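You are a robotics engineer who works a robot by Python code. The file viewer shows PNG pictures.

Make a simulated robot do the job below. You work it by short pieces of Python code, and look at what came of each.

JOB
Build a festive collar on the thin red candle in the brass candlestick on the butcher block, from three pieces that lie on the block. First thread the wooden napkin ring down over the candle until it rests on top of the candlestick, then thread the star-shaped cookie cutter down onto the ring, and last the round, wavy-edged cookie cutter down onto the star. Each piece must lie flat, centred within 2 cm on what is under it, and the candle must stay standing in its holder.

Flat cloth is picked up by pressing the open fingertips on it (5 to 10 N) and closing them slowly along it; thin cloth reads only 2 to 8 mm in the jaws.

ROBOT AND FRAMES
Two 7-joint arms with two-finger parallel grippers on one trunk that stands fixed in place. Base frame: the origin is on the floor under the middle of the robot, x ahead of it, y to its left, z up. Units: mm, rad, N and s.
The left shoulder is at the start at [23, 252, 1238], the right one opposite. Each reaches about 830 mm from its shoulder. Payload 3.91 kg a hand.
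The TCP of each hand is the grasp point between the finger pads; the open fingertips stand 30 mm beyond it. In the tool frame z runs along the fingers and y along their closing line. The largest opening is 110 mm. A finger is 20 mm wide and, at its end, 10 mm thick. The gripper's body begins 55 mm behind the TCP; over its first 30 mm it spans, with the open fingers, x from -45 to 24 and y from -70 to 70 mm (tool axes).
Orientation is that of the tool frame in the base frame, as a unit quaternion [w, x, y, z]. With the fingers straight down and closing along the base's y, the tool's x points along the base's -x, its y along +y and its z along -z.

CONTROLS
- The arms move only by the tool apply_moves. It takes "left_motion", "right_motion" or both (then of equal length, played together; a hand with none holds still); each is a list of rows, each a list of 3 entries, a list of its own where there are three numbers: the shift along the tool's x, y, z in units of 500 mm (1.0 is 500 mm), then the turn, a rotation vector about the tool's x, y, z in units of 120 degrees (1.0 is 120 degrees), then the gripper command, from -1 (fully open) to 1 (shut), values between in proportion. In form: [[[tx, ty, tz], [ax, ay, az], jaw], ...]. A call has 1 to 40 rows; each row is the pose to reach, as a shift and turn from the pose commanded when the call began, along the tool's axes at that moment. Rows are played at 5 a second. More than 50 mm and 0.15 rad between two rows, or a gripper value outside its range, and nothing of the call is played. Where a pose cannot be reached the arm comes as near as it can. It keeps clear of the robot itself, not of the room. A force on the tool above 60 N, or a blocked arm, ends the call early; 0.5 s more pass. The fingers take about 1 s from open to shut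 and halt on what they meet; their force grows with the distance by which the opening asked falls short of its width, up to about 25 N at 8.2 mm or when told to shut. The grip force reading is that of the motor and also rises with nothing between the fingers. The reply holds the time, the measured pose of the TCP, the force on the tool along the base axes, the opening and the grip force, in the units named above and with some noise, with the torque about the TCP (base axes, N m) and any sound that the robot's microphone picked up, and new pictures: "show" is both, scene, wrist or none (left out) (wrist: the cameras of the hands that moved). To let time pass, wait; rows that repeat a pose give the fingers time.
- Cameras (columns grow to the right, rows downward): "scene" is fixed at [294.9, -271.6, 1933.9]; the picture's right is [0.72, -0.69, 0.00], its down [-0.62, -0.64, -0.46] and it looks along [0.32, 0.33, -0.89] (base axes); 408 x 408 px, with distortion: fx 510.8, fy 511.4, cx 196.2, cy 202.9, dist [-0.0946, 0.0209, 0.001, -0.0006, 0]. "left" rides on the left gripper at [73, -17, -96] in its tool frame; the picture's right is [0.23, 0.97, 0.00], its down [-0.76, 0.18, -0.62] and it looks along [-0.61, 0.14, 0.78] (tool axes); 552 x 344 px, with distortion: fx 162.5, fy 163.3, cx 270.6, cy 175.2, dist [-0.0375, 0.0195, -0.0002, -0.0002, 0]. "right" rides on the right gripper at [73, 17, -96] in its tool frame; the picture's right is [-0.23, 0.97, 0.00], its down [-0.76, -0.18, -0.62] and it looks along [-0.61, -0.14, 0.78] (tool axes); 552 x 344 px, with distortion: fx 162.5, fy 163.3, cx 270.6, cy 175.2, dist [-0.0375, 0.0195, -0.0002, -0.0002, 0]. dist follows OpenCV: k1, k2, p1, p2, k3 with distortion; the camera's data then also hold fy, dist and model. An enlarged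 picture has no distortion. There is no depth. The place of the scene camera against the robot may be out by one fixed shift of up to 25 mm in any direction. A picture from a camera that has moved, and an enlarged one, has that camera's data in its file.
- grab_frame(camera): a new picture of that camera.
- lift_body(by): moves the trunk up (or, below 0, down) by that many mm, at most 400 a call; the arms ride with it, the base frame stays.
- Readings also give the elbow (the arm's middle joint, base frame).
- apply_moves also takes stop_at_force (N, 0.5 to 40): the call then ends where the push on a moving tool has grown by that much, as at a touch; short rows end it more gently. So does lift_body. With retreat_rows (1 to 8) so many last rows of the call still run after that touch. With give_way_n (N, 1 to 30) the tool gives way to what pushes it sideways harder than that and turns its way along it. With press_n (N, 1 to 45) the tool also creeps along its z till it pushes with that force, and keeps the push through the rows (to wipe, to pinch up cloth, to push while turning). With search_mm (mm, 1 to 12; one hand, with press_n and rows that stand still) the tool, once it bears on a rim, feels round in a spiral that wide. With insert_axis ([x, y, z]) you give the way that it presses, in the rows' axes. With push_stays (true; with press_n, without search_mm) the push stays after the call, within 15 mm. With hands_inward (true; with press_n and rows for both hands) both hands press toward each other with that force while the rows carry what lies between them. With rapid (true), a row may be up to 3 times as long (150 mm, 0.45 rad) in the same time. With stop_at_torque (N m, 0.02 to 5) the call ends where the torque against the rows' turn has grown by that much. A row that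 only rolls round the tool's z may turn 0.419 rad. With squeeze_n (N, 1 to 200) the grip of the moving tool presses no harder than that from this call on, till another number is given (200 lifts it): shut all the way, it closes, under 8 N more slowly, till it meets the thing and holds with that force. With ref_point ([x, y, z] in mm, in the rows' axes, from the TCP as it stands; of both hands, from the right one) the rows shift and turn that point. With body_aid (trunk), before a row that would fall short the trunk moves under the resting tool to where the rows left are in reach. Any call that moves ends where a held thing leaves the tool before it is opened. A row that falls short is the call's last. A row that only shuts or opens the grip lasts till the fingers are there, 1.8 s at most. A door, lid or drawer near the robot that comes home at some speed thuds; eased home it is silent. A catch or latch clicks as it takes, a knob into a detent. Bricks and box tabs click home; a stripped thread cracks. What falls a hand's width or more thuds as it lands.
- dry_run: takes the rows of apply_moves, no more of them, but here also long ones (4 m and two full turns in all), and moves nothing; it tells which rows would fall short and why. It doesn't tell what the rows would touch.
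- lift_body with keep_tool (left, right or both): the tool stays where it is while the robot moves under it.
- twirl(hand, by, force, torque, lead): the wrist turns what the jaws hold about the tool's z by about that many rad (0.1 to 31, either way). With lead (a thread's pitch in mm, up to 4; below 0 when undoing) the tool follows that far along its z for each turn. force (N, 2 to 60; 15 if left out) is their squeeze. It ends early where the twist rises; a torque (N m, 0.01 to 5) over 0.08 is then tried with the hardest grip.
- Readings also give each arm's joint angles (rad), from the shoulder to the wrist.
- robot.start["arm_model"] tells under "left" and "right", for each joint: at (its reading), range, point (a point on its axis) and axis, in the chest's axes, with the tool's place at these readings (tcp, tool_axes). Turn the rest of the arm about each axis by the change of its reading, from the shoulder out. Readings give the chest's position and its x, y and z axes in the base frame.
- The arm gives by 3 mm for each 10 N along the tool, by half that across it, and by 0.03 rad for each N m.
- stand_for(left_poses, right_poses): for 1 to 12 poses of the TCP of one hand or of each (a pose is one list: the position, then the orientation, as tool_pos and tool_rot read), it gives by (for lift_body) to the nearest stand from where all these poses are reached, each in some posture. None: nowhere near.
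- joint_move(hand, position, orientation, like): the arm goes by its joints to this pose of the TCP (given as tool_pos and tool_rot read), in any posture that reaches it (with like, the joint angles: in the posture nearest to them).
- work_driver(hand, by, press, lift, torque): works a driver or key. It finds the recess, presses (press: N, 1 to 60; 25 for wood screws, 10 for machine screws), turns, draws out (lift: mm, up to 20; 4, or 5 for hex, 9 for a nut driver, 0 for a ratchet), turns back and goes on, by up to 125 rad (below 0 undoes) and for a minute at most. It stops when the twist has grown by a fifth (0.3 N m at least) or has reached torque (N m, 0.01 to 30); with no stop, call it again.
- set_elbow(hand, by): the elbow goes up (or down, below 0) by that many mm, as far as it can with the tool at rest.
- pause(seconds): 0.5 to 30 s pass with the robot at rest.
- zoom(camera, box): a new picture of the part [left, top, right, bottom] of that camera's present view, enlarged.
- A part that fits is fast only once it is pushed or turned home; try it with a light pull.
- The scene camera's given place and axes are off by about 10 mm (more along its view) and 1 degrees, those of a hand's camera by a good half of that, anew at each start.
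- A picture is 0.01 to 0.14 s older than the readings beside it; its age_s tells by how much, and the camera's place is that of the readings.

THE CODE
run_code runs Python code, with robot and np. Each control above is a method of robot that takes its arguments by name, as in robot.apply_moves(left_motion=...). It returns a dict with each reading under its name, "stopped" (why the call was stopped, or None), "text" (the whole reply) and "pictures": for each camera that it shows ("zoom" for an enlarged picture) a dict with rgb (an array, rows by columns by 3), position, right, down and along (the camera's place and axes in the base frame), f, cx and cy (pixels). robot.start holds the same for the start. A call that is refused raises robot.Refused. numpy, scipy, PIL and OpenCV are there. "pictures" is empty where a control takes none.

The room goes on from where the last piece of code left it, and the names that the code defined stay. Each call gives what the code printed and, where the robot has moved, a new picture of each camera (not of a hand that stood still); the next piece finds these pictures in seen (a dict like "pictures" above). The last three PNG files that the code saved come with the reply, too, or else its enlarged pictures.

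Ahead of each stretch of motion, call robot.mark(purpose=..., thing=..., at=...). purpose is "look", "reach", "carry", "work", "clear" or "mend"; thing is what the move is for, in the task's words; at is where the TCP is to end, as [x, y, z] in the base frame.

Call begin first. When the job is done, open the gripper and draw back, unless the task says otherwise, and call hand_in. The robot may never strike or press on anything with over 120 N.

Request:
begin()

```text
The code runs in /workdir/runs/start0.
clock: 0.0
left_tool_pos: [341.5, 131.4, 1409.9]
left_tool_rot: [0.0, -0.001, 1.0, 0.0]
left_contact_force: [0.1, 0.1, -0.2]
left_wrist_torque: [0.03, 0.02, 0.03]
left_finger_gap: 110.1
left_grasp_force: 0.0
left_joint angles: [2.546, 0.494, -1.435, 1.562, -0.848, 2.011, -1.855]
left_elbow: [243.9, 382.4, 1452.4]
right_tool_pos: [257.3, -152.7, 1358.6]
right_tool_rot: [-0.001, 0.0, 1.0, 0.0]
right_contact_force: [-0.6, -0.4, -0.3]
right_wrist_torque: [0.0, -0.01, 0.02]
right_finger_gap: 110.2
right_grasp_force: 0.0
right_joint angles: [2.337, 0.614, -1.108, 1.981, -0.777, 2.011, -1.475]
right_elbow: [260.5, -422.6, 1399.6]
trunk travel left (down, up): [-491.0, 23.0]
chest position: [3.3, -0.7, 1242.2]
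chest axes: [[0.9753, -0.0002, -0.2211], [0.0002, 1.0, 0.0], [0.2211, 0.0, 0.9753]]
at 0 s; pictures: scene, right, left
```

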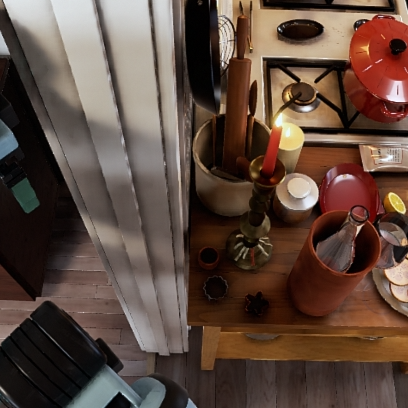

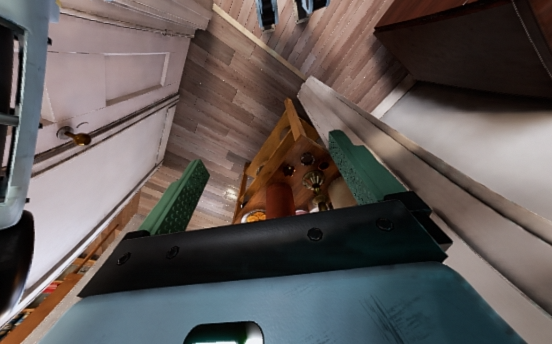

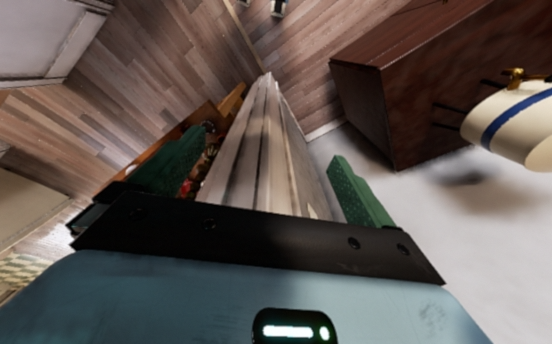

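```python
s=robot.start
print(s.keys())
for k,v in s.items():
    if k not in('pictures','text'): print(k,v)
for c,p in s['pictures'].items():
    print(c,{k:v for k,v in p.items() if k!='rgb'})
z1=robot.zoom(camera='scene',box=[170,90,400,320])
z2=robot.zoom(camera='scene',box=[190,230,290,330])
z3=robot.zoom(camera='right',box=[250,130,350,220])
print({k:v for k,v in z2['pictures']['zoom'].items() if k!='rgb'}, z2['pictures']['zoom']['rgb'].shape)
```

```text
dict_keys(['stopped', 'text', 'clock', 'left_tool_pos', 'left_tool_rot', 'left_contact_force', 'left_wrist_torque', 'left_finger_gap', 'left_grasp_force', 'left_joint angles', 'left_elbow', 'right_tool_pos', 'right_tool_rot', 'right_contact_force', 'right_wrist_torque', 'right_finger_gap', 'right_grasp_force', 'right_joint angles', 'right_elbow', 'trunk travel left (down, up)', 'chest position', 'chest axes', 'pictures', 'arm_model'])
stopped None
clock 0.0
left_tool_pos [341.5, 131.4, 1409.9]
left_tool_rot [0.0, -0.001, 1.0, 0.0]
left_contact_force [0.1, 0.1, -0.2]
left_wrist_torque [0.03, 0.02, 0.03]
left_finger_gap 110.1
left_grasp_force 0.0
left_joint angles [2.546, 0.494, -1.435, 1.562, -0.848, 2.011, -1.855]
left_elbow [243.9, 382.4, 1452.4]
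right_tool_pos [257.3, -152.7, 1358.6]
right_tool_rot [-0.001, 0.0, 1.0, 0.0]
right_contact_force [-0.6, -0.4, -0.3]
right_wrist_torque [0.0, -0.01, 0.02]
right_finger_gap 110.2
right_grasp_force 0.0
right_joint angles [2.337, 0.614, -1.108, 1.981, -0.777, 2.011, -1.475]
right_elbow [260.5, -422.6, 1399.6]
trunk travel left (down, up) [-491.0, 23.0]
chest position [3.3, -0.7, 1242.2]
chest axes [[0.9753, -0.0002, -0.2211], [0.0002, 1.0, 0.0], [0.2211, 0.0, 0.9753]]
arm_model {'left': {'at': [2.54731, 0.49323, -1.43449, 1.56224, -0.84753, 2.00992, -1.85616], 'range': [[-1.15192, 2.96706], [-0.40143, 2.56563], [-2.56563, 2.56563], [0.03491, 2.51327], [-2.86234, 2.86234], [-2.00713, 2.00713], [-3.00197, 3.00197]], 'point': [[20.0, 182.0, 0.0], [20.0, 252.0, 0.0], [69.2, 299.3, 72.9], [188.6, 383.4, 256.8], [218.6, 312.4, 324.9], [250.8, 131.0, 423.3], [263.0, 131.0, 369.6]], 'axis': [[0.0, -1.0, 0.0], [-0.8285, 0.0, 0.5599], [-0.4932, -0.4734, -0.7298], [0.8569, -0.1197, -0.5014], [-0.1543, 0.8685, -0.471], [0.9359, 0.2813, 0.2122], [-0.2211, 0.0, 0.9752]], 'slides': [False, False, False, False, False, False, False], 'tcp': [292.8, 131.0, 238.0], 'tool_axes': [[-0.9752, 0.0002, -0.2211], [0.0002, 1.0, 0.0], [0.2211, 0.0, -0.9752]]}, 'right': {'at': [2.337, 0.61366, -1.10881, 1.98182, -0.77615, 2.00992, -1.47533], 'range': [[-1.15192, 2.96706], [-0.40143, 2.56563], [-2.56563, 2.56563], [0.03491, 2.51327], [-2.86234, 2.86234], [-2.00713, 2.00713], [-3.00197, 3.00197]], 'point': [[20.0, -182.0, 0.0], [20.0, -252.0, 0.0], [78.8, -309.5, 56.6], [217.9, -421.7, 209.0], [217.4, -340.2, 271.6], [180.1, -152.0, 354.3], [192.3, -152.0, 300.7]], 'axis': [[0.0, -1.0, 0.0], [0.6934, 0.0, -0.7206], [0.5891, -0.5759, 0.5669], [-0.8057, -0.3644, 0.467], [-0.1782, 0.9009, 0.3957], [-0.9707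, -0.095, -0.2208], [0.2218, 0.0002, -0.9751]], 'slides': [False, False, False, False, False, False, False], 'tcp': [222.3, -152.0, 169.0], 'tool_axes': [[-0.9751, 0.0002, -0.2218], [0.0002, 1.0, 0.0002], [0.2218, 0.0002, -0.9751]]}}
scene {'position': array([ 294.9, -271.6, 1933.9]), 'right': array([ 0.7204, -0.6936,  0.    ]), 'down': array([-0.6158, -0.6397, -0.46  ]), 'along': array([ 0.319 ,  0.3313, -0.8879]), 'f': 510.8, 'cx': 196.2, 'cy': 202.9, 'fy': 511.4, 'dist': array([-0.0946,  0.0209,  0.001 , -0.0006,  0.    ]), 'model': 'radial', 'age_s': 0.123}
right {'position': array([ 185.4, -135.3, 1452.9]), 'right': array([ 2.277e-01,  9.737e-01, -1.000e-04]), 'down': array([ 0.7613, -0.178 ,  0.6235]), 'along': array([ 0.6071, -0.142 , -0.7819]), 'f': 162.5, 'cx': 270.6, 'cy': 175.2, 'fy': 163.3, 'dist': array([-0.0375,  0.0195, -0.0002, -0.0002,  0.    ]), 'model': 'radial', 'age_s': 0.043}
left {'position': array([ 270. ,  114. , 1506.9]), 'right': array([-0.2275,  0.9737, -0.0018]), 'down': array([0.7608, 0.179 , 0.6239]), 'along': array([ 0.6078,  0.1406, -0.7815]), 'f': 162.5, 'cx': 270.6, 'cy': 175.2, 'fy': 163.3, 'dist': array([-0.0375,  0.0195, -0.0002, -0.0002,  0.    ]), 'model': 'radial', 'age_s': 0.032}
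{'position': array([ 294.9, -271.6, 1933.9]), 'right': array([ 0.7204, -0.6936,  0.    ]), 'down': array([-0.6158, -0.6397, -0.46  ]), 'along': array([ 0.319 ,  0.3313, -0.8879]), 'f': 2064.6, 'cx': 25.2, 'cy': -109.4, 'age_s': 0.123} (408, 408, 3)
at 0 s; pictures: 002_zoom.png, 003_zoom.png, 004_zoom.png
```

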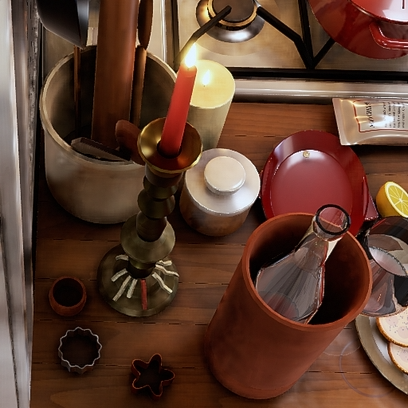

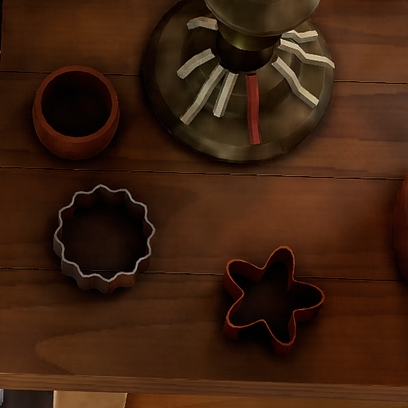

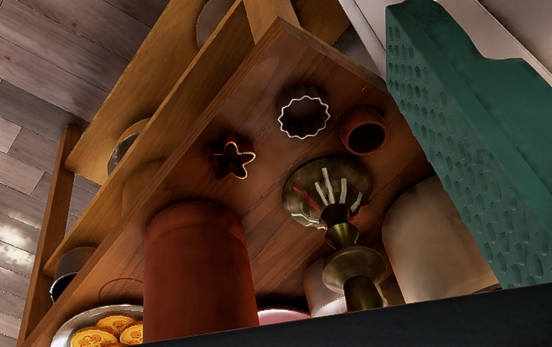

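```python
import cv2
from PIL import Image
from scipy.spatial.transform import Rotation as Ro
np.set_printoptions(precision=3,suppress=True)
def ray(p,u,v):
    f=p['f'];fy=p.get('fy',f)
    if 'dist' in p and p['dist'] is not None:
        K=np.array([[f,0,p['cx']],[0,fy,p['cy']],[0,0,1]])
        x,y=cv2.undistortPointsIter(np.array([[[u,v]]],float),K,np.array(p['dist']),None,None,(3,100,1e-9))[0,0]
    else: x,y=(u-p['cx'])/f,(v-p['cy'])/fy
    d=np.array(p['right'])*x+np.array(p['down'])*y+np.array(p['along'])
    return np.array(p['position'],float),d/np.linalg.norm(d)
def atz(p,u,v,z):
    o,d=ray(p,u,v);return o+d*(z-o[2])/d[2]
def tri(*rs):
    A=np.zeros((3,3));b=np.zeros(3)
    for o,d in rs:
        M=np.eye(3)-np.outer(d,d);A+=M;b+=M@o
    x=np.linalg.solve(A,b)
    return x,[float(np.linalg.norm(np.cross(x-o,d)).round(1)) for o,d in rs]
def proj(p,X):
    X=np.atleast_2d(X)-p['position'];z=X@p['along'];x=X@p['right']/z;y=X@p['down']/z
    if 'dist' in p:
        k1,k2,p1,p2,k3=p['dist'];r=x*x+y*y;c=1+k1*r+k2*r*r+k3*r**3
        x,y=x*c+2*p1*x*y+p2*(r+2*x*x),y*c+p1*(r+2*y*y)+2*p2*x*y
    return np.c_[p['f']*x+p['cx'],p.get('fy',p['f'])*y+p['cy']]
def zoom(cam,box): return robot.zoom(camera=cam,box=list(map(float,box)))['pictures']['zoom']
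def save(p,name,scale=2,gam=0.7):
    a=p['rgb'] if isinstance(p,dict) else p
    a=(255*(a/255.)**gam).astype('uint8')
    Image.fromarray(a).resize((a.shape[1]*scale,a.shape[0]*scale),Image.LANCZOS).save(name)
Z1,Z2,Z3=[z['pictures']['zoom'] for z in (z1,z2,z3)]
for n,a,b in [('ring',(76,102),(366,137)),('round',(105,232),(303,117)),('star',(273,294),(234,160))]:
    print(n,tri(ray(Z2,*a),ray(Z3,*b)))
Z4=zoom('scene',[232,105,322,195]);save(Z4,'a.png')
save(s['pictures']['scene'],'b.png',3)
save(s['pictures']['right'],'c.png',2)
```

```text
ring (array([584.694, -12.763, 941.145]), [5.1, 5.1])
round (array([545.436, -72.524, 942.903]), [5.2, 5.2])
star (array([ 583.658, -149.14 ,  940.357]), [2.7, 2.7])
at 0 s; pictures: a.png, b.png, c.png
```

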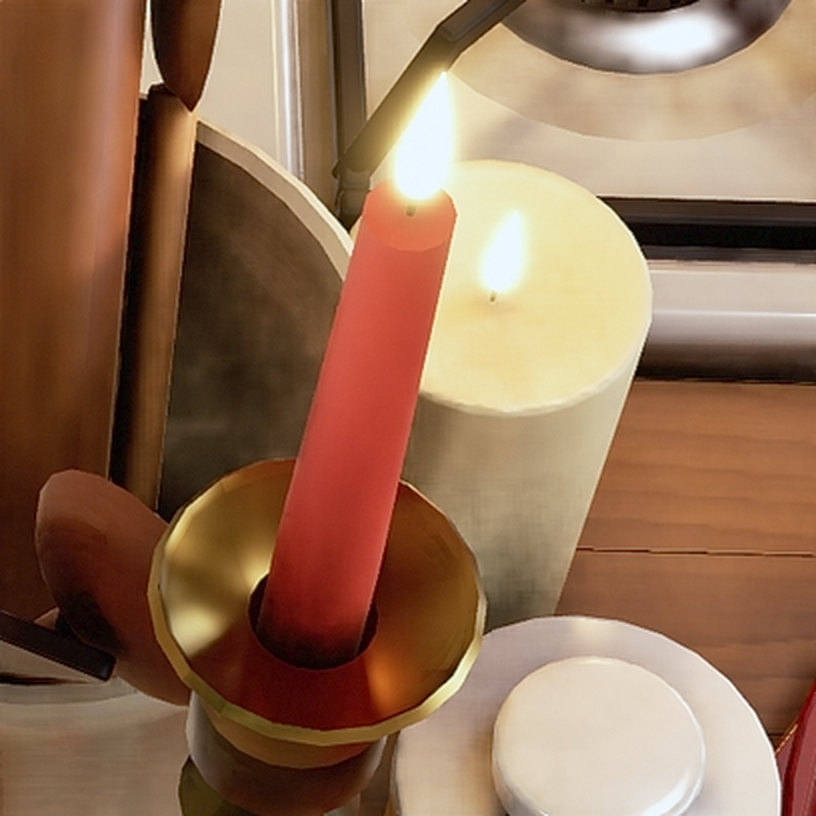

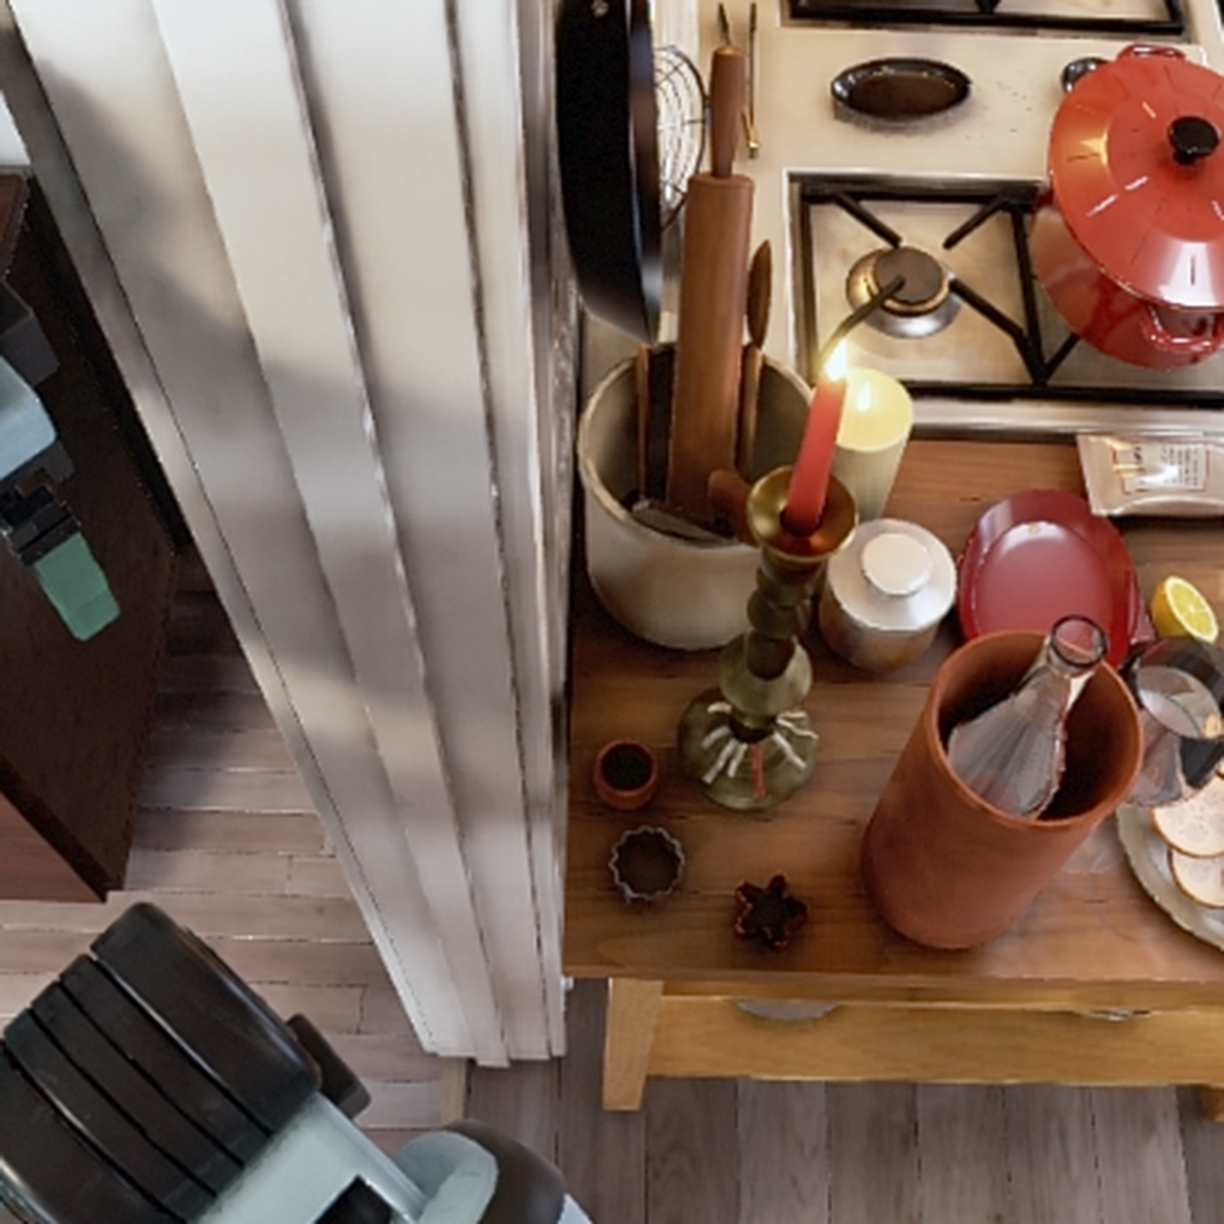

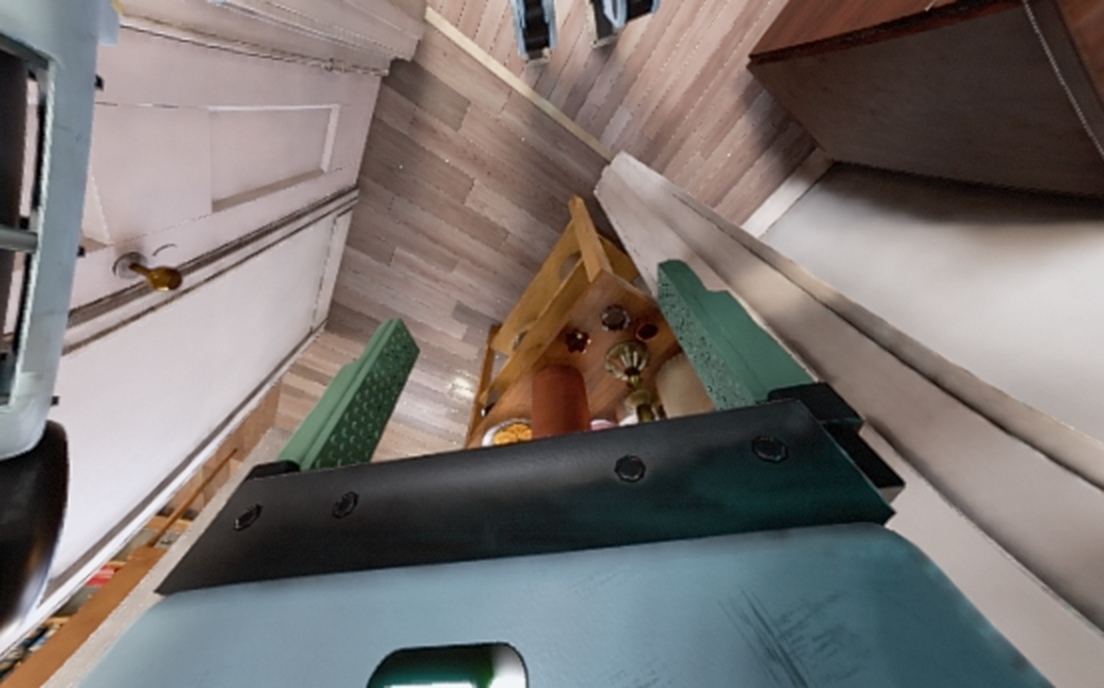

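```python
S=s['pictures']['scene'];R0=s['pictures']['right'];L0=s['pictures']['left']
e1=np.array([0.7204,-0.6936,0]);e2=np.array([0.6936,0.7204,0])
def uv(X): return np.array([X@e1,X@e2,X[2]]).round(1)
print('jamb scene',[uv(atz(S,u/3,v/3,0)) for u,v in [(565,1055),(508,1065),(478,1065),(425,1050)]])
print('jamb right',[uv(atz(R0,u/2,v/2,0)) for u,v in [(594,192),(606,168),(621,151)]])
print('table corner',uv(tri(ray(S,565/3,975/3),ray(Z3,283,28))[0]),tri(ray(S,565/3,975/3),ray(Z3,283,28)))
print('base',tri(ray(Z2,238,68),ray(Z3,327,192)))
for z in (1150,1180,1210,1240): print('cup',z,atz(S,802/3,512/3,z),uv(atz(S,802/3,512/3,z)))
for z in (1280,1300,1320,1340): print('top',z,atz(Z4,205,107,z),uv(atz(Z4,205,107,z)))
Z5=zoom('left',[150,100,250,210]);save(Z5,'a.png',2,0.5)
Z6=zoom('scene',[196,240,276,320]);save(Z6,'b.png',3,0.5)
Z7=zoom('right',[272,145,342,215]);save(Z7,'c.png',2,0.5)
print(Z5['rgb'].shape,Z7['rgb'].shape)
```

```text
jamb scene [array([371.7, 386.7,   0. ]), array([301. , 374.3,   0. ]), array([263.8, 374.2,   0. ]), array([197.2, 392.3,   0. ])]
jamb right [array([392.4, 384.2,   0. ]), array([295.9, 372.4,   0. ]), array([219. , 386.3,   0. ])]
table corner [386.2 257.4 921.9] (array([456.701, -82.407, 921.864]), [2.0, 2.0])
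base (array([664.118, -53.666, 924.702]), [4.9, 4.9])
cup 1150 [ 713.41   -20.687 1150.   ] [ 528.3  479.9 1150. ]
cup 1180 [ 697.393  -30.29  1180.   ] [ 523.4  461.9 1180. ]
cup 1210 [ 681.377  -39.892 1210.   ] [ 518.5  443.9 1210. ]
cup 1240 [ 665.36   -49.495 1240.   ] [ 513.7  425.8 1240. ]
top 1280 [ 713.125  -21.119 1280.   ] [ 528.4  479.4 1280. ]
top 1300 [ 700.333  -28.781 1300.   ] [ 524.5  465.  1300. ]
top 1320 [ 687.541  -36.442 1320.   ] [ 520.6  450.6 1320. ]
top 1340 [ 674.75   -44.103 1340.   ] [ 516.7  436.2 1340. ]
(347, 552, 3) (347, 552, 3)
at 0 s; pictures: a.png, b.png, c.png
```

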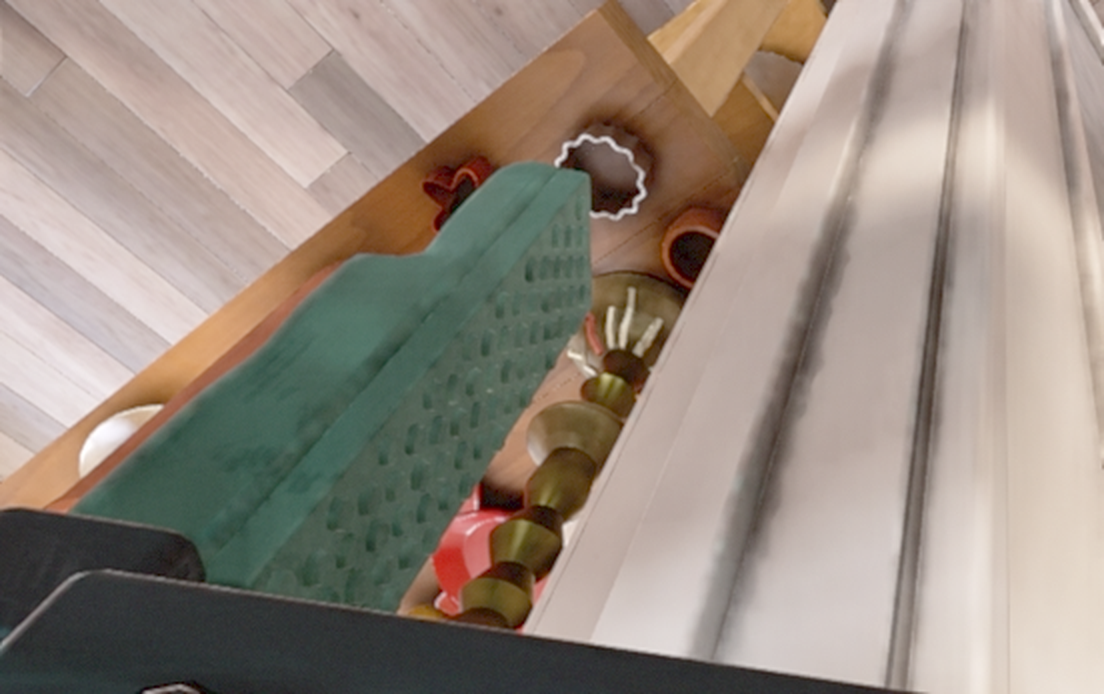

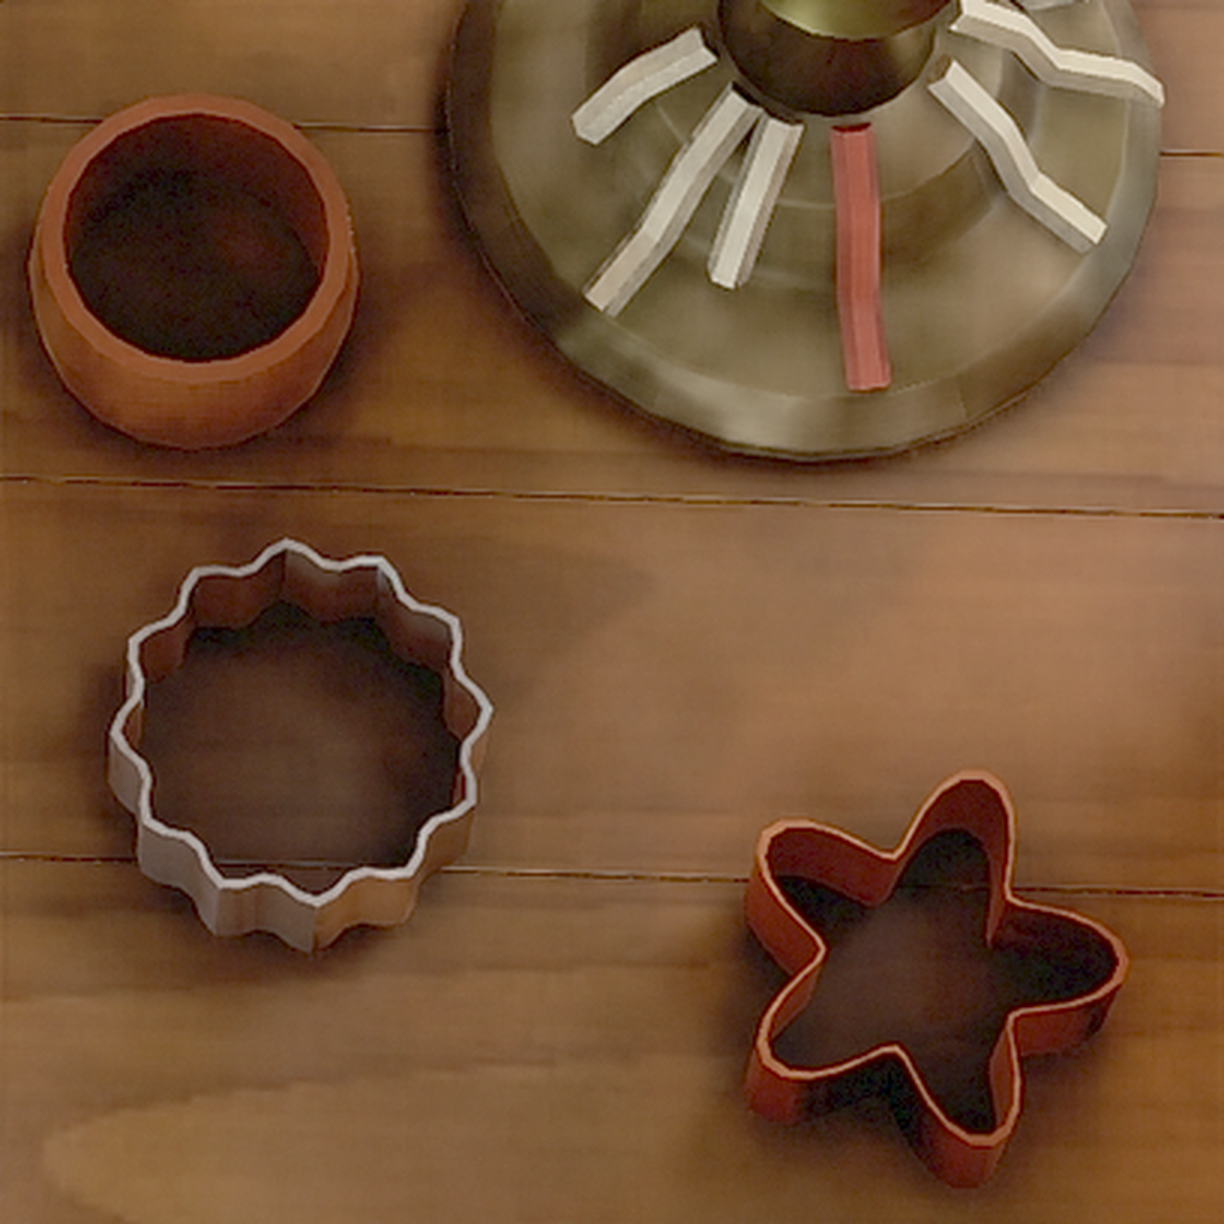

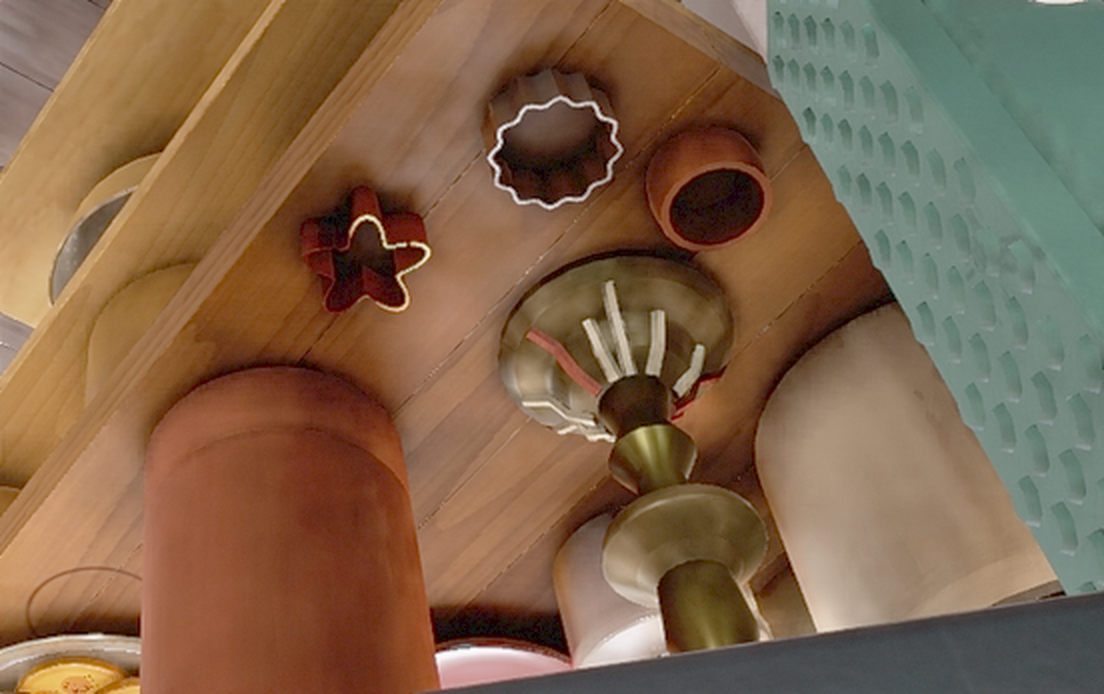

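```python
def Rq(q): return Ro.from_quat([q[1],q[2],q[3],q[0]])
def qR(R):
    q=R.as_quat();return [q[3],q[0],q[1],q[2]]
P0=np.array(s['right_tool_pos']);Q0=Rq(s['right_tool_rot'])
print('cam in tool',Q0.inv().apply(R0['position']-P0),[Q0.inv().apply(R0[k]) for k in('right','down','along')])
F1=zoom('right',[120,150,230,245]);F2=zoom('right',[315,120,440,215])
def ov(p,pts,name,scale=2,gam=0.6):
    a=(255*(p['rgb']/255.)**gam).astype('uint8')
    a=np.array(Image.fromarray(a).resize((a.shape[1]*scale,a.shape[0]*scale),Image.LANCZOS))
    for u,v in proj(p,np.array(pts)):
        if abs(u)<5000 and abs(v)<5000: cv2.circle(a,(int(round((u+.5)*scale-.5)),int(round((v+.5)*scale-.5))),2,(0,255,255),-1)
    Image.fromarray(a).save(name)
pts=[P0+Q0.apply([x,y,z]) for x in(-10,10) for y in(-55,55) for z in(30,20,10,0,-10,-20,-30)]
ov(F1,pts,'a.png');ov(F2,pts,'b.png')
save(zoom('scene',[0,90,130,220]),'c.png',2,0.5)
```

```text
cam in tool [ 72.088  17.4   -94.156] [array([-0.228,  0.974, -0.   ]), array([-0.76 , -0.178, -0.625]), array([-0.609, -0.142,  0.781])]
at 0 s; pictures: a.png, b.png, c.png
```

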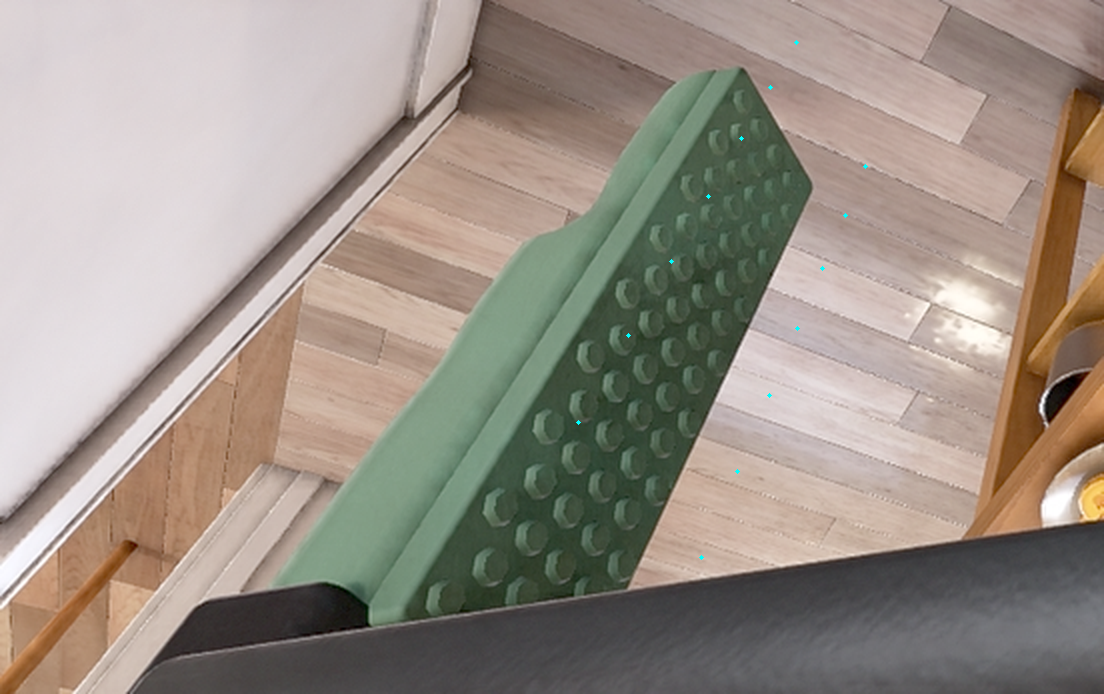

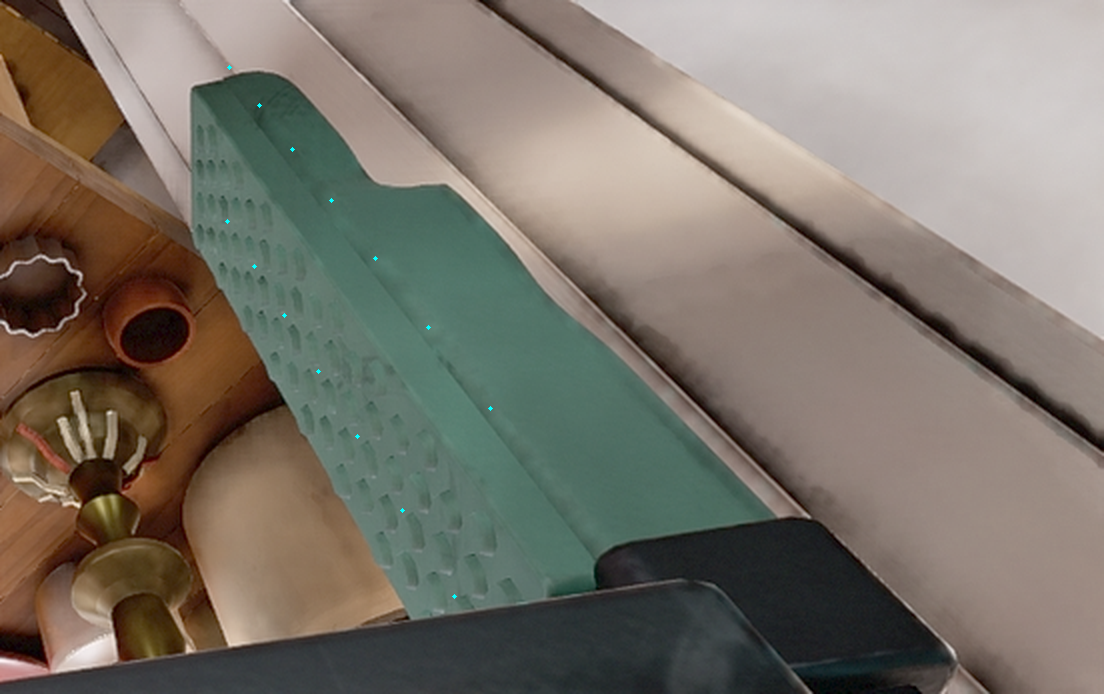

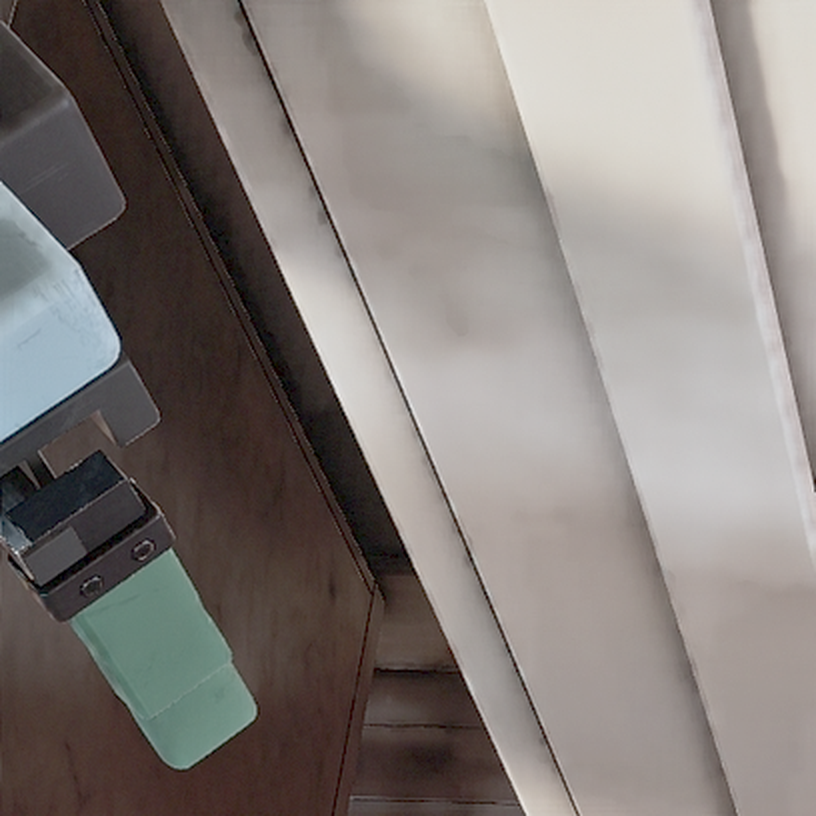

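```python
from scipy.optimize import least_squares
def px(u,v,sc): return ((u+.5)/sc-.5,(v+.5)/sc-.5)
def corr(p,c):
    M=np.c_[p['right'],p['down'],p['along']]
    M2=M@Ro.from_rotvec(c[3:6]).as_matrix()
    q=dict(p);q['position']=p['position']+M@c[:3];q['right'],q['down'],q['along']=M2.T
    return q
CT=np.array([73,17,-96.]);CM=np.array([[-0.2272,0.9738,0],[-0.760,-0.1773,-0.6252],[-0.6088,-0.1420,0.7805]])
def intool(p):
    q=dict(p);q['position']=CT;q['right'],q['down'],q['along']=CM;return q
fobs=[(F1,[10,-55,30],px(741,66,2)),(F1,[-10,-55,30],px(814,187,2)),(F2,[10,55,30],px(192,86,2)),(F2,[-10,55,30],px(193,243,2))]
fedge=[(F1,[10,-55],px(405,615,2)),(F1,[-10,-55],px(630,588,2)),(F2,[10,55],px(549,585,2)),(F2,[-10,55],px(410,617,2))]
def fres(c):
    r=[]
    for p,X,w in fobs: r+=list(proj(corr(intool(p),c),np.array(X,float))[0]-w)
    for p,X,w in fedge:
        a,b=proj(corr(intool(p),c),np.array([X+[30],X+[-30]],float));d=(b-a)/np.linalg.norm(b-a);e=w-a
        r.append(d[0]*e[1]-d[1]*e[0])
    return np.array(r)/2
o=least_squares(lambda c:np.r_[fres(c),c[:3]/4,c[3:]/0.007],np.zeros(6));print(o.x,fres(o.x)*2)
cR=o.x
for p in (R0,Z3,Z7,F1,F2): print(p['position'],p['along'])
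# arm model
am=s['arm_model']['right']
def fk(q,cp=s['chest position'],ca=s['chest axes']):
    pts=np.array(am['point']+[am['tcp']],float);ax=np.array(am['axis'],float);T=np.array(am['tool_axes']).T
    for i in range(7):
        R=Ro.from_rotvec(ax[i]/np.linalg.norm(ax[i])*(q[i]-am['at'][i])).as_matrix()
        pts[i+1:]=(pts[i+1:]-pts[i])@R.T+pts[i];ax[i+1:]=ax[i+1:]@R.T;T=R@T
    C=np.array(ca).T
    return pts@C.T+cp,C@T
print(fk(s['right_joint angles']))
def ori(h,t):
    h,t=np.radians([h,t]);f=np.array([np.cos(h),np.sin(h),0]);up=np.array([0,0,1.])
    z=f*np.sin(t)-up*np.cos(t);x=f*np.cos(t)+up*np.sin(t)
    return Ro.from_matrix(np.c_[x,np.cross(z,x),z])
rg=np.array(am['range'])
def ik(P,R,q0):
    def f(q):
        p,T=fk(q);return np.r_[p[-1]-P,300*(Ro.from_matrix(T)*R.inv()).as_rotvec(),1.0*(q-q0)]
    o=least_squares(f,np.clip(q0,rg[:,0]+.02,rg[:,1]-.02),bounds=(rg[:,0],rg[:,1]));return o.x,np.abs(o.fun[:6]).max()
q0=np.array([1.0,0.5,-0.8,1.3,0,0.5,1.])
for G,h in [([585,-13,930],52),([666,-52,1410],35),([666,-52,1410],46),([666,-52,1245],35),([584,-149,928],40),([545,-72,928],46)]:
    R=ori(h,47);P=np.array(G)-R.apply([0,0,18]);q,e=ik(P,R,q0);print(G,h,q,round(e,1),fk(q)[0][3])
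    print('  ',robot.stand_for(right_poses=[list(P)+qR(R)])['text'])
```

```text
[ 4.512 -2.927  5.364  0.004  0.008  0.002] [-0.111 -1.229  0.758  1.274  0.646 -0.563  0.536 -0.728 -1.51   2.334
 -0.228 -1.398]
[ 185.4 -135.3 1452.9] [ 0.607 -0.142 -0.782]
[ 185.4 -135.3 1452.9] [ 0.607 -0.142 -0.782]
[ 185.4 -135.3 1452.9] [ 0.607 -0.142 -0.782]
[ 185.4 -135.3 1452.9] [ 0.607 -0.142 -0.782]
[ 185.4 -135.3 1452.9] [ 0.607 -0.142 -0.782]
(array([[  22.77 , -182.704, 1237.778],
       [  22.756, -252.704, 1237.778],
       [  92.589, -310.244, 1279.969],
       [ 261.877, -422.55 , 1397.846],
       [ 275.275, -341.136, 1459.118],
       [ 257.292, -153.036, 1548.265],
       [ 257.396, -153.022, 1493.291],
       [ 257.676, -152.988, 1358.211]]), array([[-1.   ,  0.002,  0.002],
       [ 0.002,  1.   ,  0.   ],
       [-0.002,  0.   , -1.   ]]))
[585, -13, 930] 52 [ 0.788  0.029 -0.404  1.491  0.612 -1.253  2.697] 0.0 [ 224.368 -250.768  971.313]
   by: 0.0
[666, -52, 1410] 35 [ 1.973 -0.135 -0.166  0.759  0.5   -1.681  2.984] 0.0 [ 341.295 -203.067 1325.663]
   by: None
[666, -52, 1410] 46 [ 2.038 -0.093 -0.201  0.6    0.697 -1.639  2.794] 0.0 [ 336.668 -215.991 1346.252]
   by: None
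[666, -52, 1245] 35 [ 1.453 -0.221 -0.047  1.268  0.263 -1.725  2.89 ] 0.0 [ 338.542 -178.561 1157.555]
   by: 0.0
[584, -149, 928] 40 [ 0.686  0.28  -0.306  1.666  0.686 -1.237  2.815] 0.0 [ 192.28  -335.945  962.118]
   by: 0.0
[545, -72, 928] 46 [ 0.616  0.111 -0.319  1.759  0.564 -1.328  2.772] 0.0 [ 176.253 -280.402  942.267]
   by: 0.0
at 0 s; pictures: scene
```

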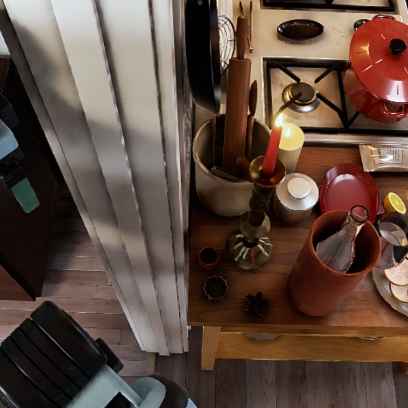

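```python
from scipy.spatial.transform import Slerp, RotationSpline
cur={'P':P0.copy(),'R':Q0,'g':110.}
def row(P,R,g):
    Ri=cur['R'].inv()
    return [list(map(float,Ri.apply(np.array(P)-cur['P'])/500)),list(map(float,(Ri*R).as_rotvec()/np.radians(120))),float(np.clip(1-g/55,-1,1))]
def tcp(G,R,gp=(0,0,18)): return np.array(G,float)-R.apply(gp)
q0=np.array([1.5,0.6,-0.9,1.3,-2,1.5,-0.5])
for t in (47,55):
  for G,h in [([666,-52,1410],20),([666,-52,1410],35),([666,-52,1385],20),([666,-52,1385],35)]:
    R=ori(h,t);P=tcp(G,R);q,e=ik(P,R,q0);print(t,G,h,q,round(e,1),fk(q)[0][3])
    Ra=ori(52,t)
    rows=[row([400,-170,1200],ori(100,25),60),row(tcp([540,-70,1030],Ra),Ra,60),row(tcp([585,-13,930],Ra),Ra,60),row(tcp([570,-90,1150],Ra),Ra,60),row(tcp([590,-90,G[2]],R),R,60),row(P,R,60),row(tcp([666,-52,1245],R),R,60)]
    print('  ',robot.dry_run(right_motion=rows)['text'], robot.stand_for(right_poses=[list(P)+qR(R)])['text'])
```

```text
47 [666, -52, 1410] 20 [ 2.084  0.052 -0.846  0.838 -2.182  1.536  0.314] 0.0 [ 336.654 -247.785 1352.225]
   every row is in reach by: 0.0
47 [666, -52, 1410] 35 [ 2.083  0.075 -0.799  0.758 -2.01   1.494  0.018] 0.0 [ 336.385 -256.279 1353.009]
   every row is in reach by: None
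47 [666, -52, 1385] 20 [ 2.009  0.085 -0.838  0.95  -2.212  1.543  0.356] 0.0 [ 344.261 -258.925 1328.607]
   every row is in reach by: 0.0
47 [666, -52, 1385] 35 [ 2.006  0.114 -0.796  0.882 -2.03   1.492  0.066] 0.0 [ 343.941 -269.273 1328.441]
   every row is in reach by: 0.0
55 [666, -52, 1410] 20 [ 1.978  0.119 -0.8    1.065 -2.283  1.48   0.395] 0.0 [ 346.258 -270.755 1319.477]
   every row is in reach by: 0.0
55 [666, -52, 1410] 35 [ 1.972  0.155 -0.757  0.996 -2.063  1.41   0.108] 0.0 [ 345.561 -283.918 1318.255]
   every row is in reach by: 0.0
55 [666, -52, 1385] 20 [ 1.909  0.14  -0.793  1.15  -2.316  1.482  0.422] 0.0 [ 350.64  -278.098 1296.948]
   every row is in reach by: 0.0
55 [666, -52, 1385] 35 [ 1.904  0.182 -0.754  1.086 -2.087  1.402  0.138] 0.0 [ 349.388 -292.698 1295.791]
   every row is in reach by: 0.0
at 0 s; pictures: scene
```

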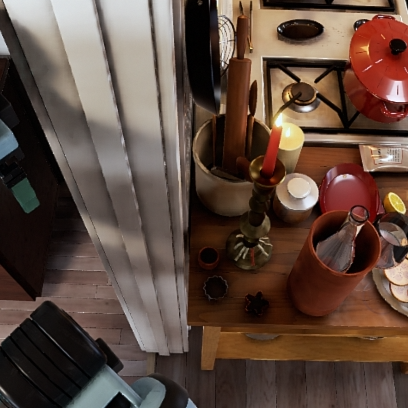

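```python
rt6=[px(*p,3) for p in [(288,543),(383,561),(455,619),(490,709),(473,803),(413,872),(316,902),(221,884),(146,820),(115,735),(133,643),(193,573)]]
rt7=[px(*p,2) for p in [(562,98),(592,104),(614,123),(622,149),(612,177),(588,198),(552,207),(521,201),(497,183),(489,156),(502,127),(528,106)]]
st6=[px(*p,3) for p in [(972,772),(1127,962),(985,1146),(765,1062),(765,830)]]
sv6=[px(*p,3) for p in [(1008,898),(1011,1019),(897,1049),(823,949),(893,856)]]
Z7c=corr(Z7,cR);Z3c=corr(Z3,cR)
for n,a,b in [('round',np.mean(rt6,0),np.mean(rt7,0)),('ring',px(197,238,3),px(717,206,2)),('startip',st6[4],px(430,249,2)),('startip',st6[3],px(365,216,2))]:
    X,e=tri(ray(Z6,*a),ray(Z7c,*b));print(n,X,uv(X),e)
X,e=tri(ray(S,*px(565,975,3)),ray(Z3c,283,28));print('corner',X,uv(X),e)
print('left round',tri(ray(Z7c,*np.mean(rt7,0)),ray(Z5,*px(601,178,2))))
for z in (925,935,945):
    A=np.array([atz(Z6,*p,z) for p in rt6]);B=np.array([atz(Z7c,*p,z) for p in rt7]);print(z,A.mean(0),B.mean(0),np.linalg.norm(A-A.mean(0),axis=1).mean(),np.linalg.norm(B-B.mean(0),axis=1).mean())
A=np.array([atz(Z6,*p,935) for p in st6]);V=np.array([atz(Z6,*p,935) for p in sv6]);c=V.mean(0)
print('star',c,np.linalg.norm(A-c,axis=1),np.linalg.norm(V-c,axis=1),np.degrees(np.arctan2(*(A-c)[:,1::-1].T)),np.degrees(np.arctan2(*(V-c)[:,1::-1].T)))
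def drop(p,top,bot,z):
    X=atz(p,*top,z);o,d=ray(p,*bot);t=(X-o)[:2]@d[:2]/(d[:2]@d[:2]);return z-(o+t*d)[2]
print('h round',drop(Z6,px(316,906,3),px(314,951,3),935),drop(Z7c,px(562,96,2),px(552,68,2),935),'h star',drop(Z6,px(985,1146,3),px(965,1188,3),935),drop(Z7c,px(365,215,2),px(362,185,2),935))
for n,a,b in [('ring in',(66,238),(329,238)),('ring top',(47,238),(348,238)),('ring max',(30,275),(359,275))]: print(n,np.linalg.norm(atz(Z6,*px(*a,3),935)-atz(Z6,*px(*b,3),935)))
print('ring eq drop',drop(Z7c,px(717,206,2),px(709,187,2),940),drop(Z6,px(197,238,3),px(195,280,3),940))
print('candle d',np.linalg.norm(atz(Z4,*px(362,212,2),1350)-atz(Z4,*px(457,212,2),1350)),np.linalg.norm(atz(Z4,*px(260,622,2),1230)-atz(Z4,*px(362,640,2),1230)),'cup',np.linalg.norm(atz(Z4,*px(149,600,2),1238)-atz(Z4,*px(487,600,2),1238)))
R0c=corr(R0,cR)
print('jamb right',[uv(atz(R0c,u/2,v/2,0)) for u,v in [(594,192),(606,168),(621,151)]])
print('table left edge',[uv(atz(Z7c,*px(*p,2),915)) for p in [(622,2),(770,90)]])
```

```text
round [549.577 -65.258 929.675] [441.2 334.2 929.7] [0.6, 0.6]
ring [587.649  -6.351 931.878] [427.7 403.  931.9] [0.4, 0.4]
startip [ 582.995 -118.96   931.476] [502.5 318.7 931.5] [0.5, 0.5]
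startip [ 559.327 -141.331  934.033] [501.  286.1 934. ] [0.9, 0.9]
corner [459.776 -75.486 908.642] [383.6 264.5 908.6] [1.5, 1.5]
left round (array([558.468, -64.826, 918.712]), [1.2, 1.2])
925 [550.993 -63.621 925.   ] [552.968 -65.289 925.   ] 25.363759248419257 25.358622180176365
935 [548.455 -65.682 935.   ] [545.964 -66.551 935.   ] 25.112359117103768 24.872713653604013
945 [545.917 -67.744 945.   ] [538.96  -67.813 945.   ] 24.860958985788283 24.386805127031646
star [ 585.26  -145.339  935.   ] [25.893 26.408 26.358 26.287 26.543] [13.526 13.772 13.54  13.617 13.785] [  29.387  -46.288 -120.216  169.523   96.728] [  -9.924  -83.341 -153.547  133.313   61.663]
h round 20.550155918759856 20.413635498899907 h star 21.528376049519807 20.576149741633117
ring in 36.26111574950038
ring top 41.50036441292631
ring max 45.25455374075821
ring eq drop 12.790950484247332 15.839322799432466
candle d 14.809968838576811 18.376715017268175 cup 59.943085844979855
jamb right [array([378.3, 394.5,   0. ]), array([282.3, 382.7,   0. ]), array([205.6, 396.4,   0. ])]
table left edge [array([383.3, 320.9, 915. ]), array([383.2, 394.7, 915. ])]
at 0 s; pictures: none, as the robot has not moved
```

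```python
from scipy.interpolate import PchipInterpolator, CubicSpline
def box(x,y,z,n=7): return np.array(np.meshgrid(np.linspace(*x,n),np.linspace(*y,2*n),np.linspace(*z,n))).reshape(3,-1).T
def hand(g):
    h=g/2
    return {'fing':np.vstack([box((-10,10),(sg*h,sg*(h+10)),(0,30)) for sg in(1,-1)]+[box((-13,13),(sg*h,sg*(h+17)),(-55,0)) for sg in(1,-1)]),
            'body':np.vstack([box((-45,24),(-70,70),(-85,-55)),box((-50,50),(-55,55),(-230,-85))]),
            'cam':box((50,100),(-15,45),(-130,-82))}
CAND=np.array([668.,-47.]);ZT=908.;ZCUP=1238.;ZTOP=1352.
def cyl(X,c,r,z0,z1):
    a=np.linalg.norm(X[:,:2]-c,axis=1)-r;b=np.maximum(z0-X[:,2],X[:,2]-z1)
    return np.where((a>0)&(b>0),np.hypot(a,b),np.maximum(a,b)).min()
def clear(path,extra={}):
    out={}
    for P,R,g in path:
        for k,H in hand(g).items():
            X=R.apply(H)+P;u,v=X@e1,X@e2
            a=np.maximum(u-383,195-u);b=np.where(u>320,386,374)-v
            d={'wall':np.where((a>0)&(b>0),np.hypot(a,b),np.maximum(a,b)).min(),'stick':min(cyl(X,CAND,31,ZT,ZCUP),cyl(X,CAND,52,ZT,ZT+20)),'candle':cyl(X,CAND,9,ZCUP,ZTOP),'cooler':cyl(X,np.array([713,-212]),70,ZT,1250),'table':X[:,2].min()-ZT}
            for n,c in extra.items(): d[n]=cyl(X,*c)
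            for n,x in d.items():
                if x<out.get(n,(1e9,))[0]: out[n]=(round(float(x),1),k)
    return out
def ease(n,a=0.3,b=0.3):
    t=(np.arange(n*20)+.5)/(n*20);v=np.minimum(1,np.minimum(t/a if a else 1,(1-t)/b if b else 1));c=np.cumsum(v);return (c/c[-1])[19::20]
def steps(path):
    pp=[(cur['P'],cur['R'],0)]+list(path)
    return round(max(np.linalg.norm(a[0]-b[0]) for a,b in zip(pp,pp[1:])),1),round(max((a[1].inv()*b[1]).magnitude() for a,b in zip(pp,pp[1:])),3)
def line(P,R,g,n,rend=1.,a=.3,b=.3):
    sl=Slerp([0,1],Ro.concatenate([cur['R'],R]));e=ease(n,a,b);m=int(round(n*rend));er=np.r_[ease(m,a,b),np.ones(n-m)]
    return [(cur['P']+(P-cur['P'])*t,sl(min(1,tr)),cur['g']+(g-cur['g'])*tr) for t,tr in zip(e,er)]
LOG=[]
def go(path,**kw):
    r=robot.apply_moves(right_motion=[row(*p) for p in path],**kw)
    Pm=np.array(r['right_tool_pos']);Rm=Rq(r['right_tool_rot'])
    if r['stopped']: cur.update(P=Pm,R=Rm,g=path[-1][2])
    else: cur.update(P=np.array(path[-1][0]),R=path[-1][1],g=path[-1][2])
    print('\n'.join(l for l in r['text'].split('\n') if not l.startswith('left')))
    print('err',Pm-path[-1][0],(Rm*path[-1][1].inv()).as_rotvec(),'stopped',r['stopped'])
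    LOG.append(r);return r
def hd(h): return np.array([np.cos(np.radians(h)),np.sin(np.radians(h)),0])
RING=np.array([587.6,-6.4,920.])
Ra=ori(52,47);Pa=tcp(RING-45*hd(52)+[0,0,70],Ra)
path=line(Pa,Ra,62,26,0.88,.25,.3)
print(steps(path),clear(path),robot.dry_run(right_motion=[row(*p) for p in path])['text'])
```

```text
(np.float64(25.1), 0.139) {'wall': (17.9, 'fing'), 'stick': (35.7, 'fing'), 'candle': (122.9, 'cam'), 'cooler': (85.4, 'body'), 'table': (66.5, 'fing')} every row is in reach
at 0 s; pictures: scene
```

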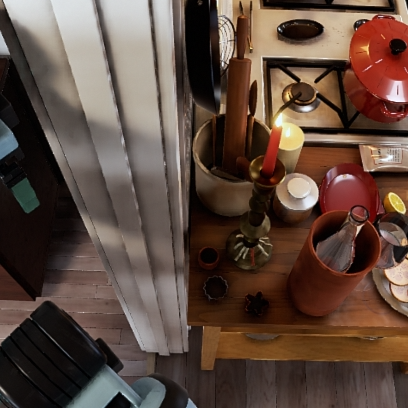

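```python
Pa=tcp(RING-52*hd(52)+[0,0,70],Ra)
path=line(Pa,Ra,60,26,0.88,.25,.3)
print(steps(path),clear(path))
robot.mark(purpose='reach',thing='wooden napkin ring',at=list(map(float,tcp(RING,Ra))))
r=go(path)
A0=robot.grab_frame(camera='right')['pictures']['right'];save(A0,'a.png',2,0.6)
```

```text
(np.float64(24.9), 0.139) {'wall': (25.0, 'fing'), 'stick': (41.4, 'fing'), 'candle': (127.2, 'cam'), 'cooler': (85.5, 'body'), 'table': (66.5, 'fing')}
clock: 5.4
right_tool_pos: [547.5, -58.9, 1001.7]
right_tool_rot: [-0.176, 0.824, 0.4, 0.361]
right_contact_force: [0.2, 0.5, -0.2]
right_wrist_torque: [-0.01, -0.02, 0.01]
right_finger_gap: 60.7
right_grasp_force: 0.1
right_joint angles: [1.728, 0.625, -1.805, 1.735, -2.002, 0.522, 0.442]
right_elbow: [308.3, -422.5, 1214.8]
right joints allow a turn about the tool's z of: [3.665, -4.712]
trunk travel left (down, up): [-491.0, 23.0]
chest position: [3.4, -0.7, 1242.3]
chest axes: [[0.9753, 0.0, -0.2209], [0.0, 1.0, 0.0], [0.2209, 0.0, 0.9753]]
err [ 0.019 -1.15  -0.576] [ 0.006 -0.003 -0.003] stopped None
at 5 s; pictures: scene, right, a.png
```

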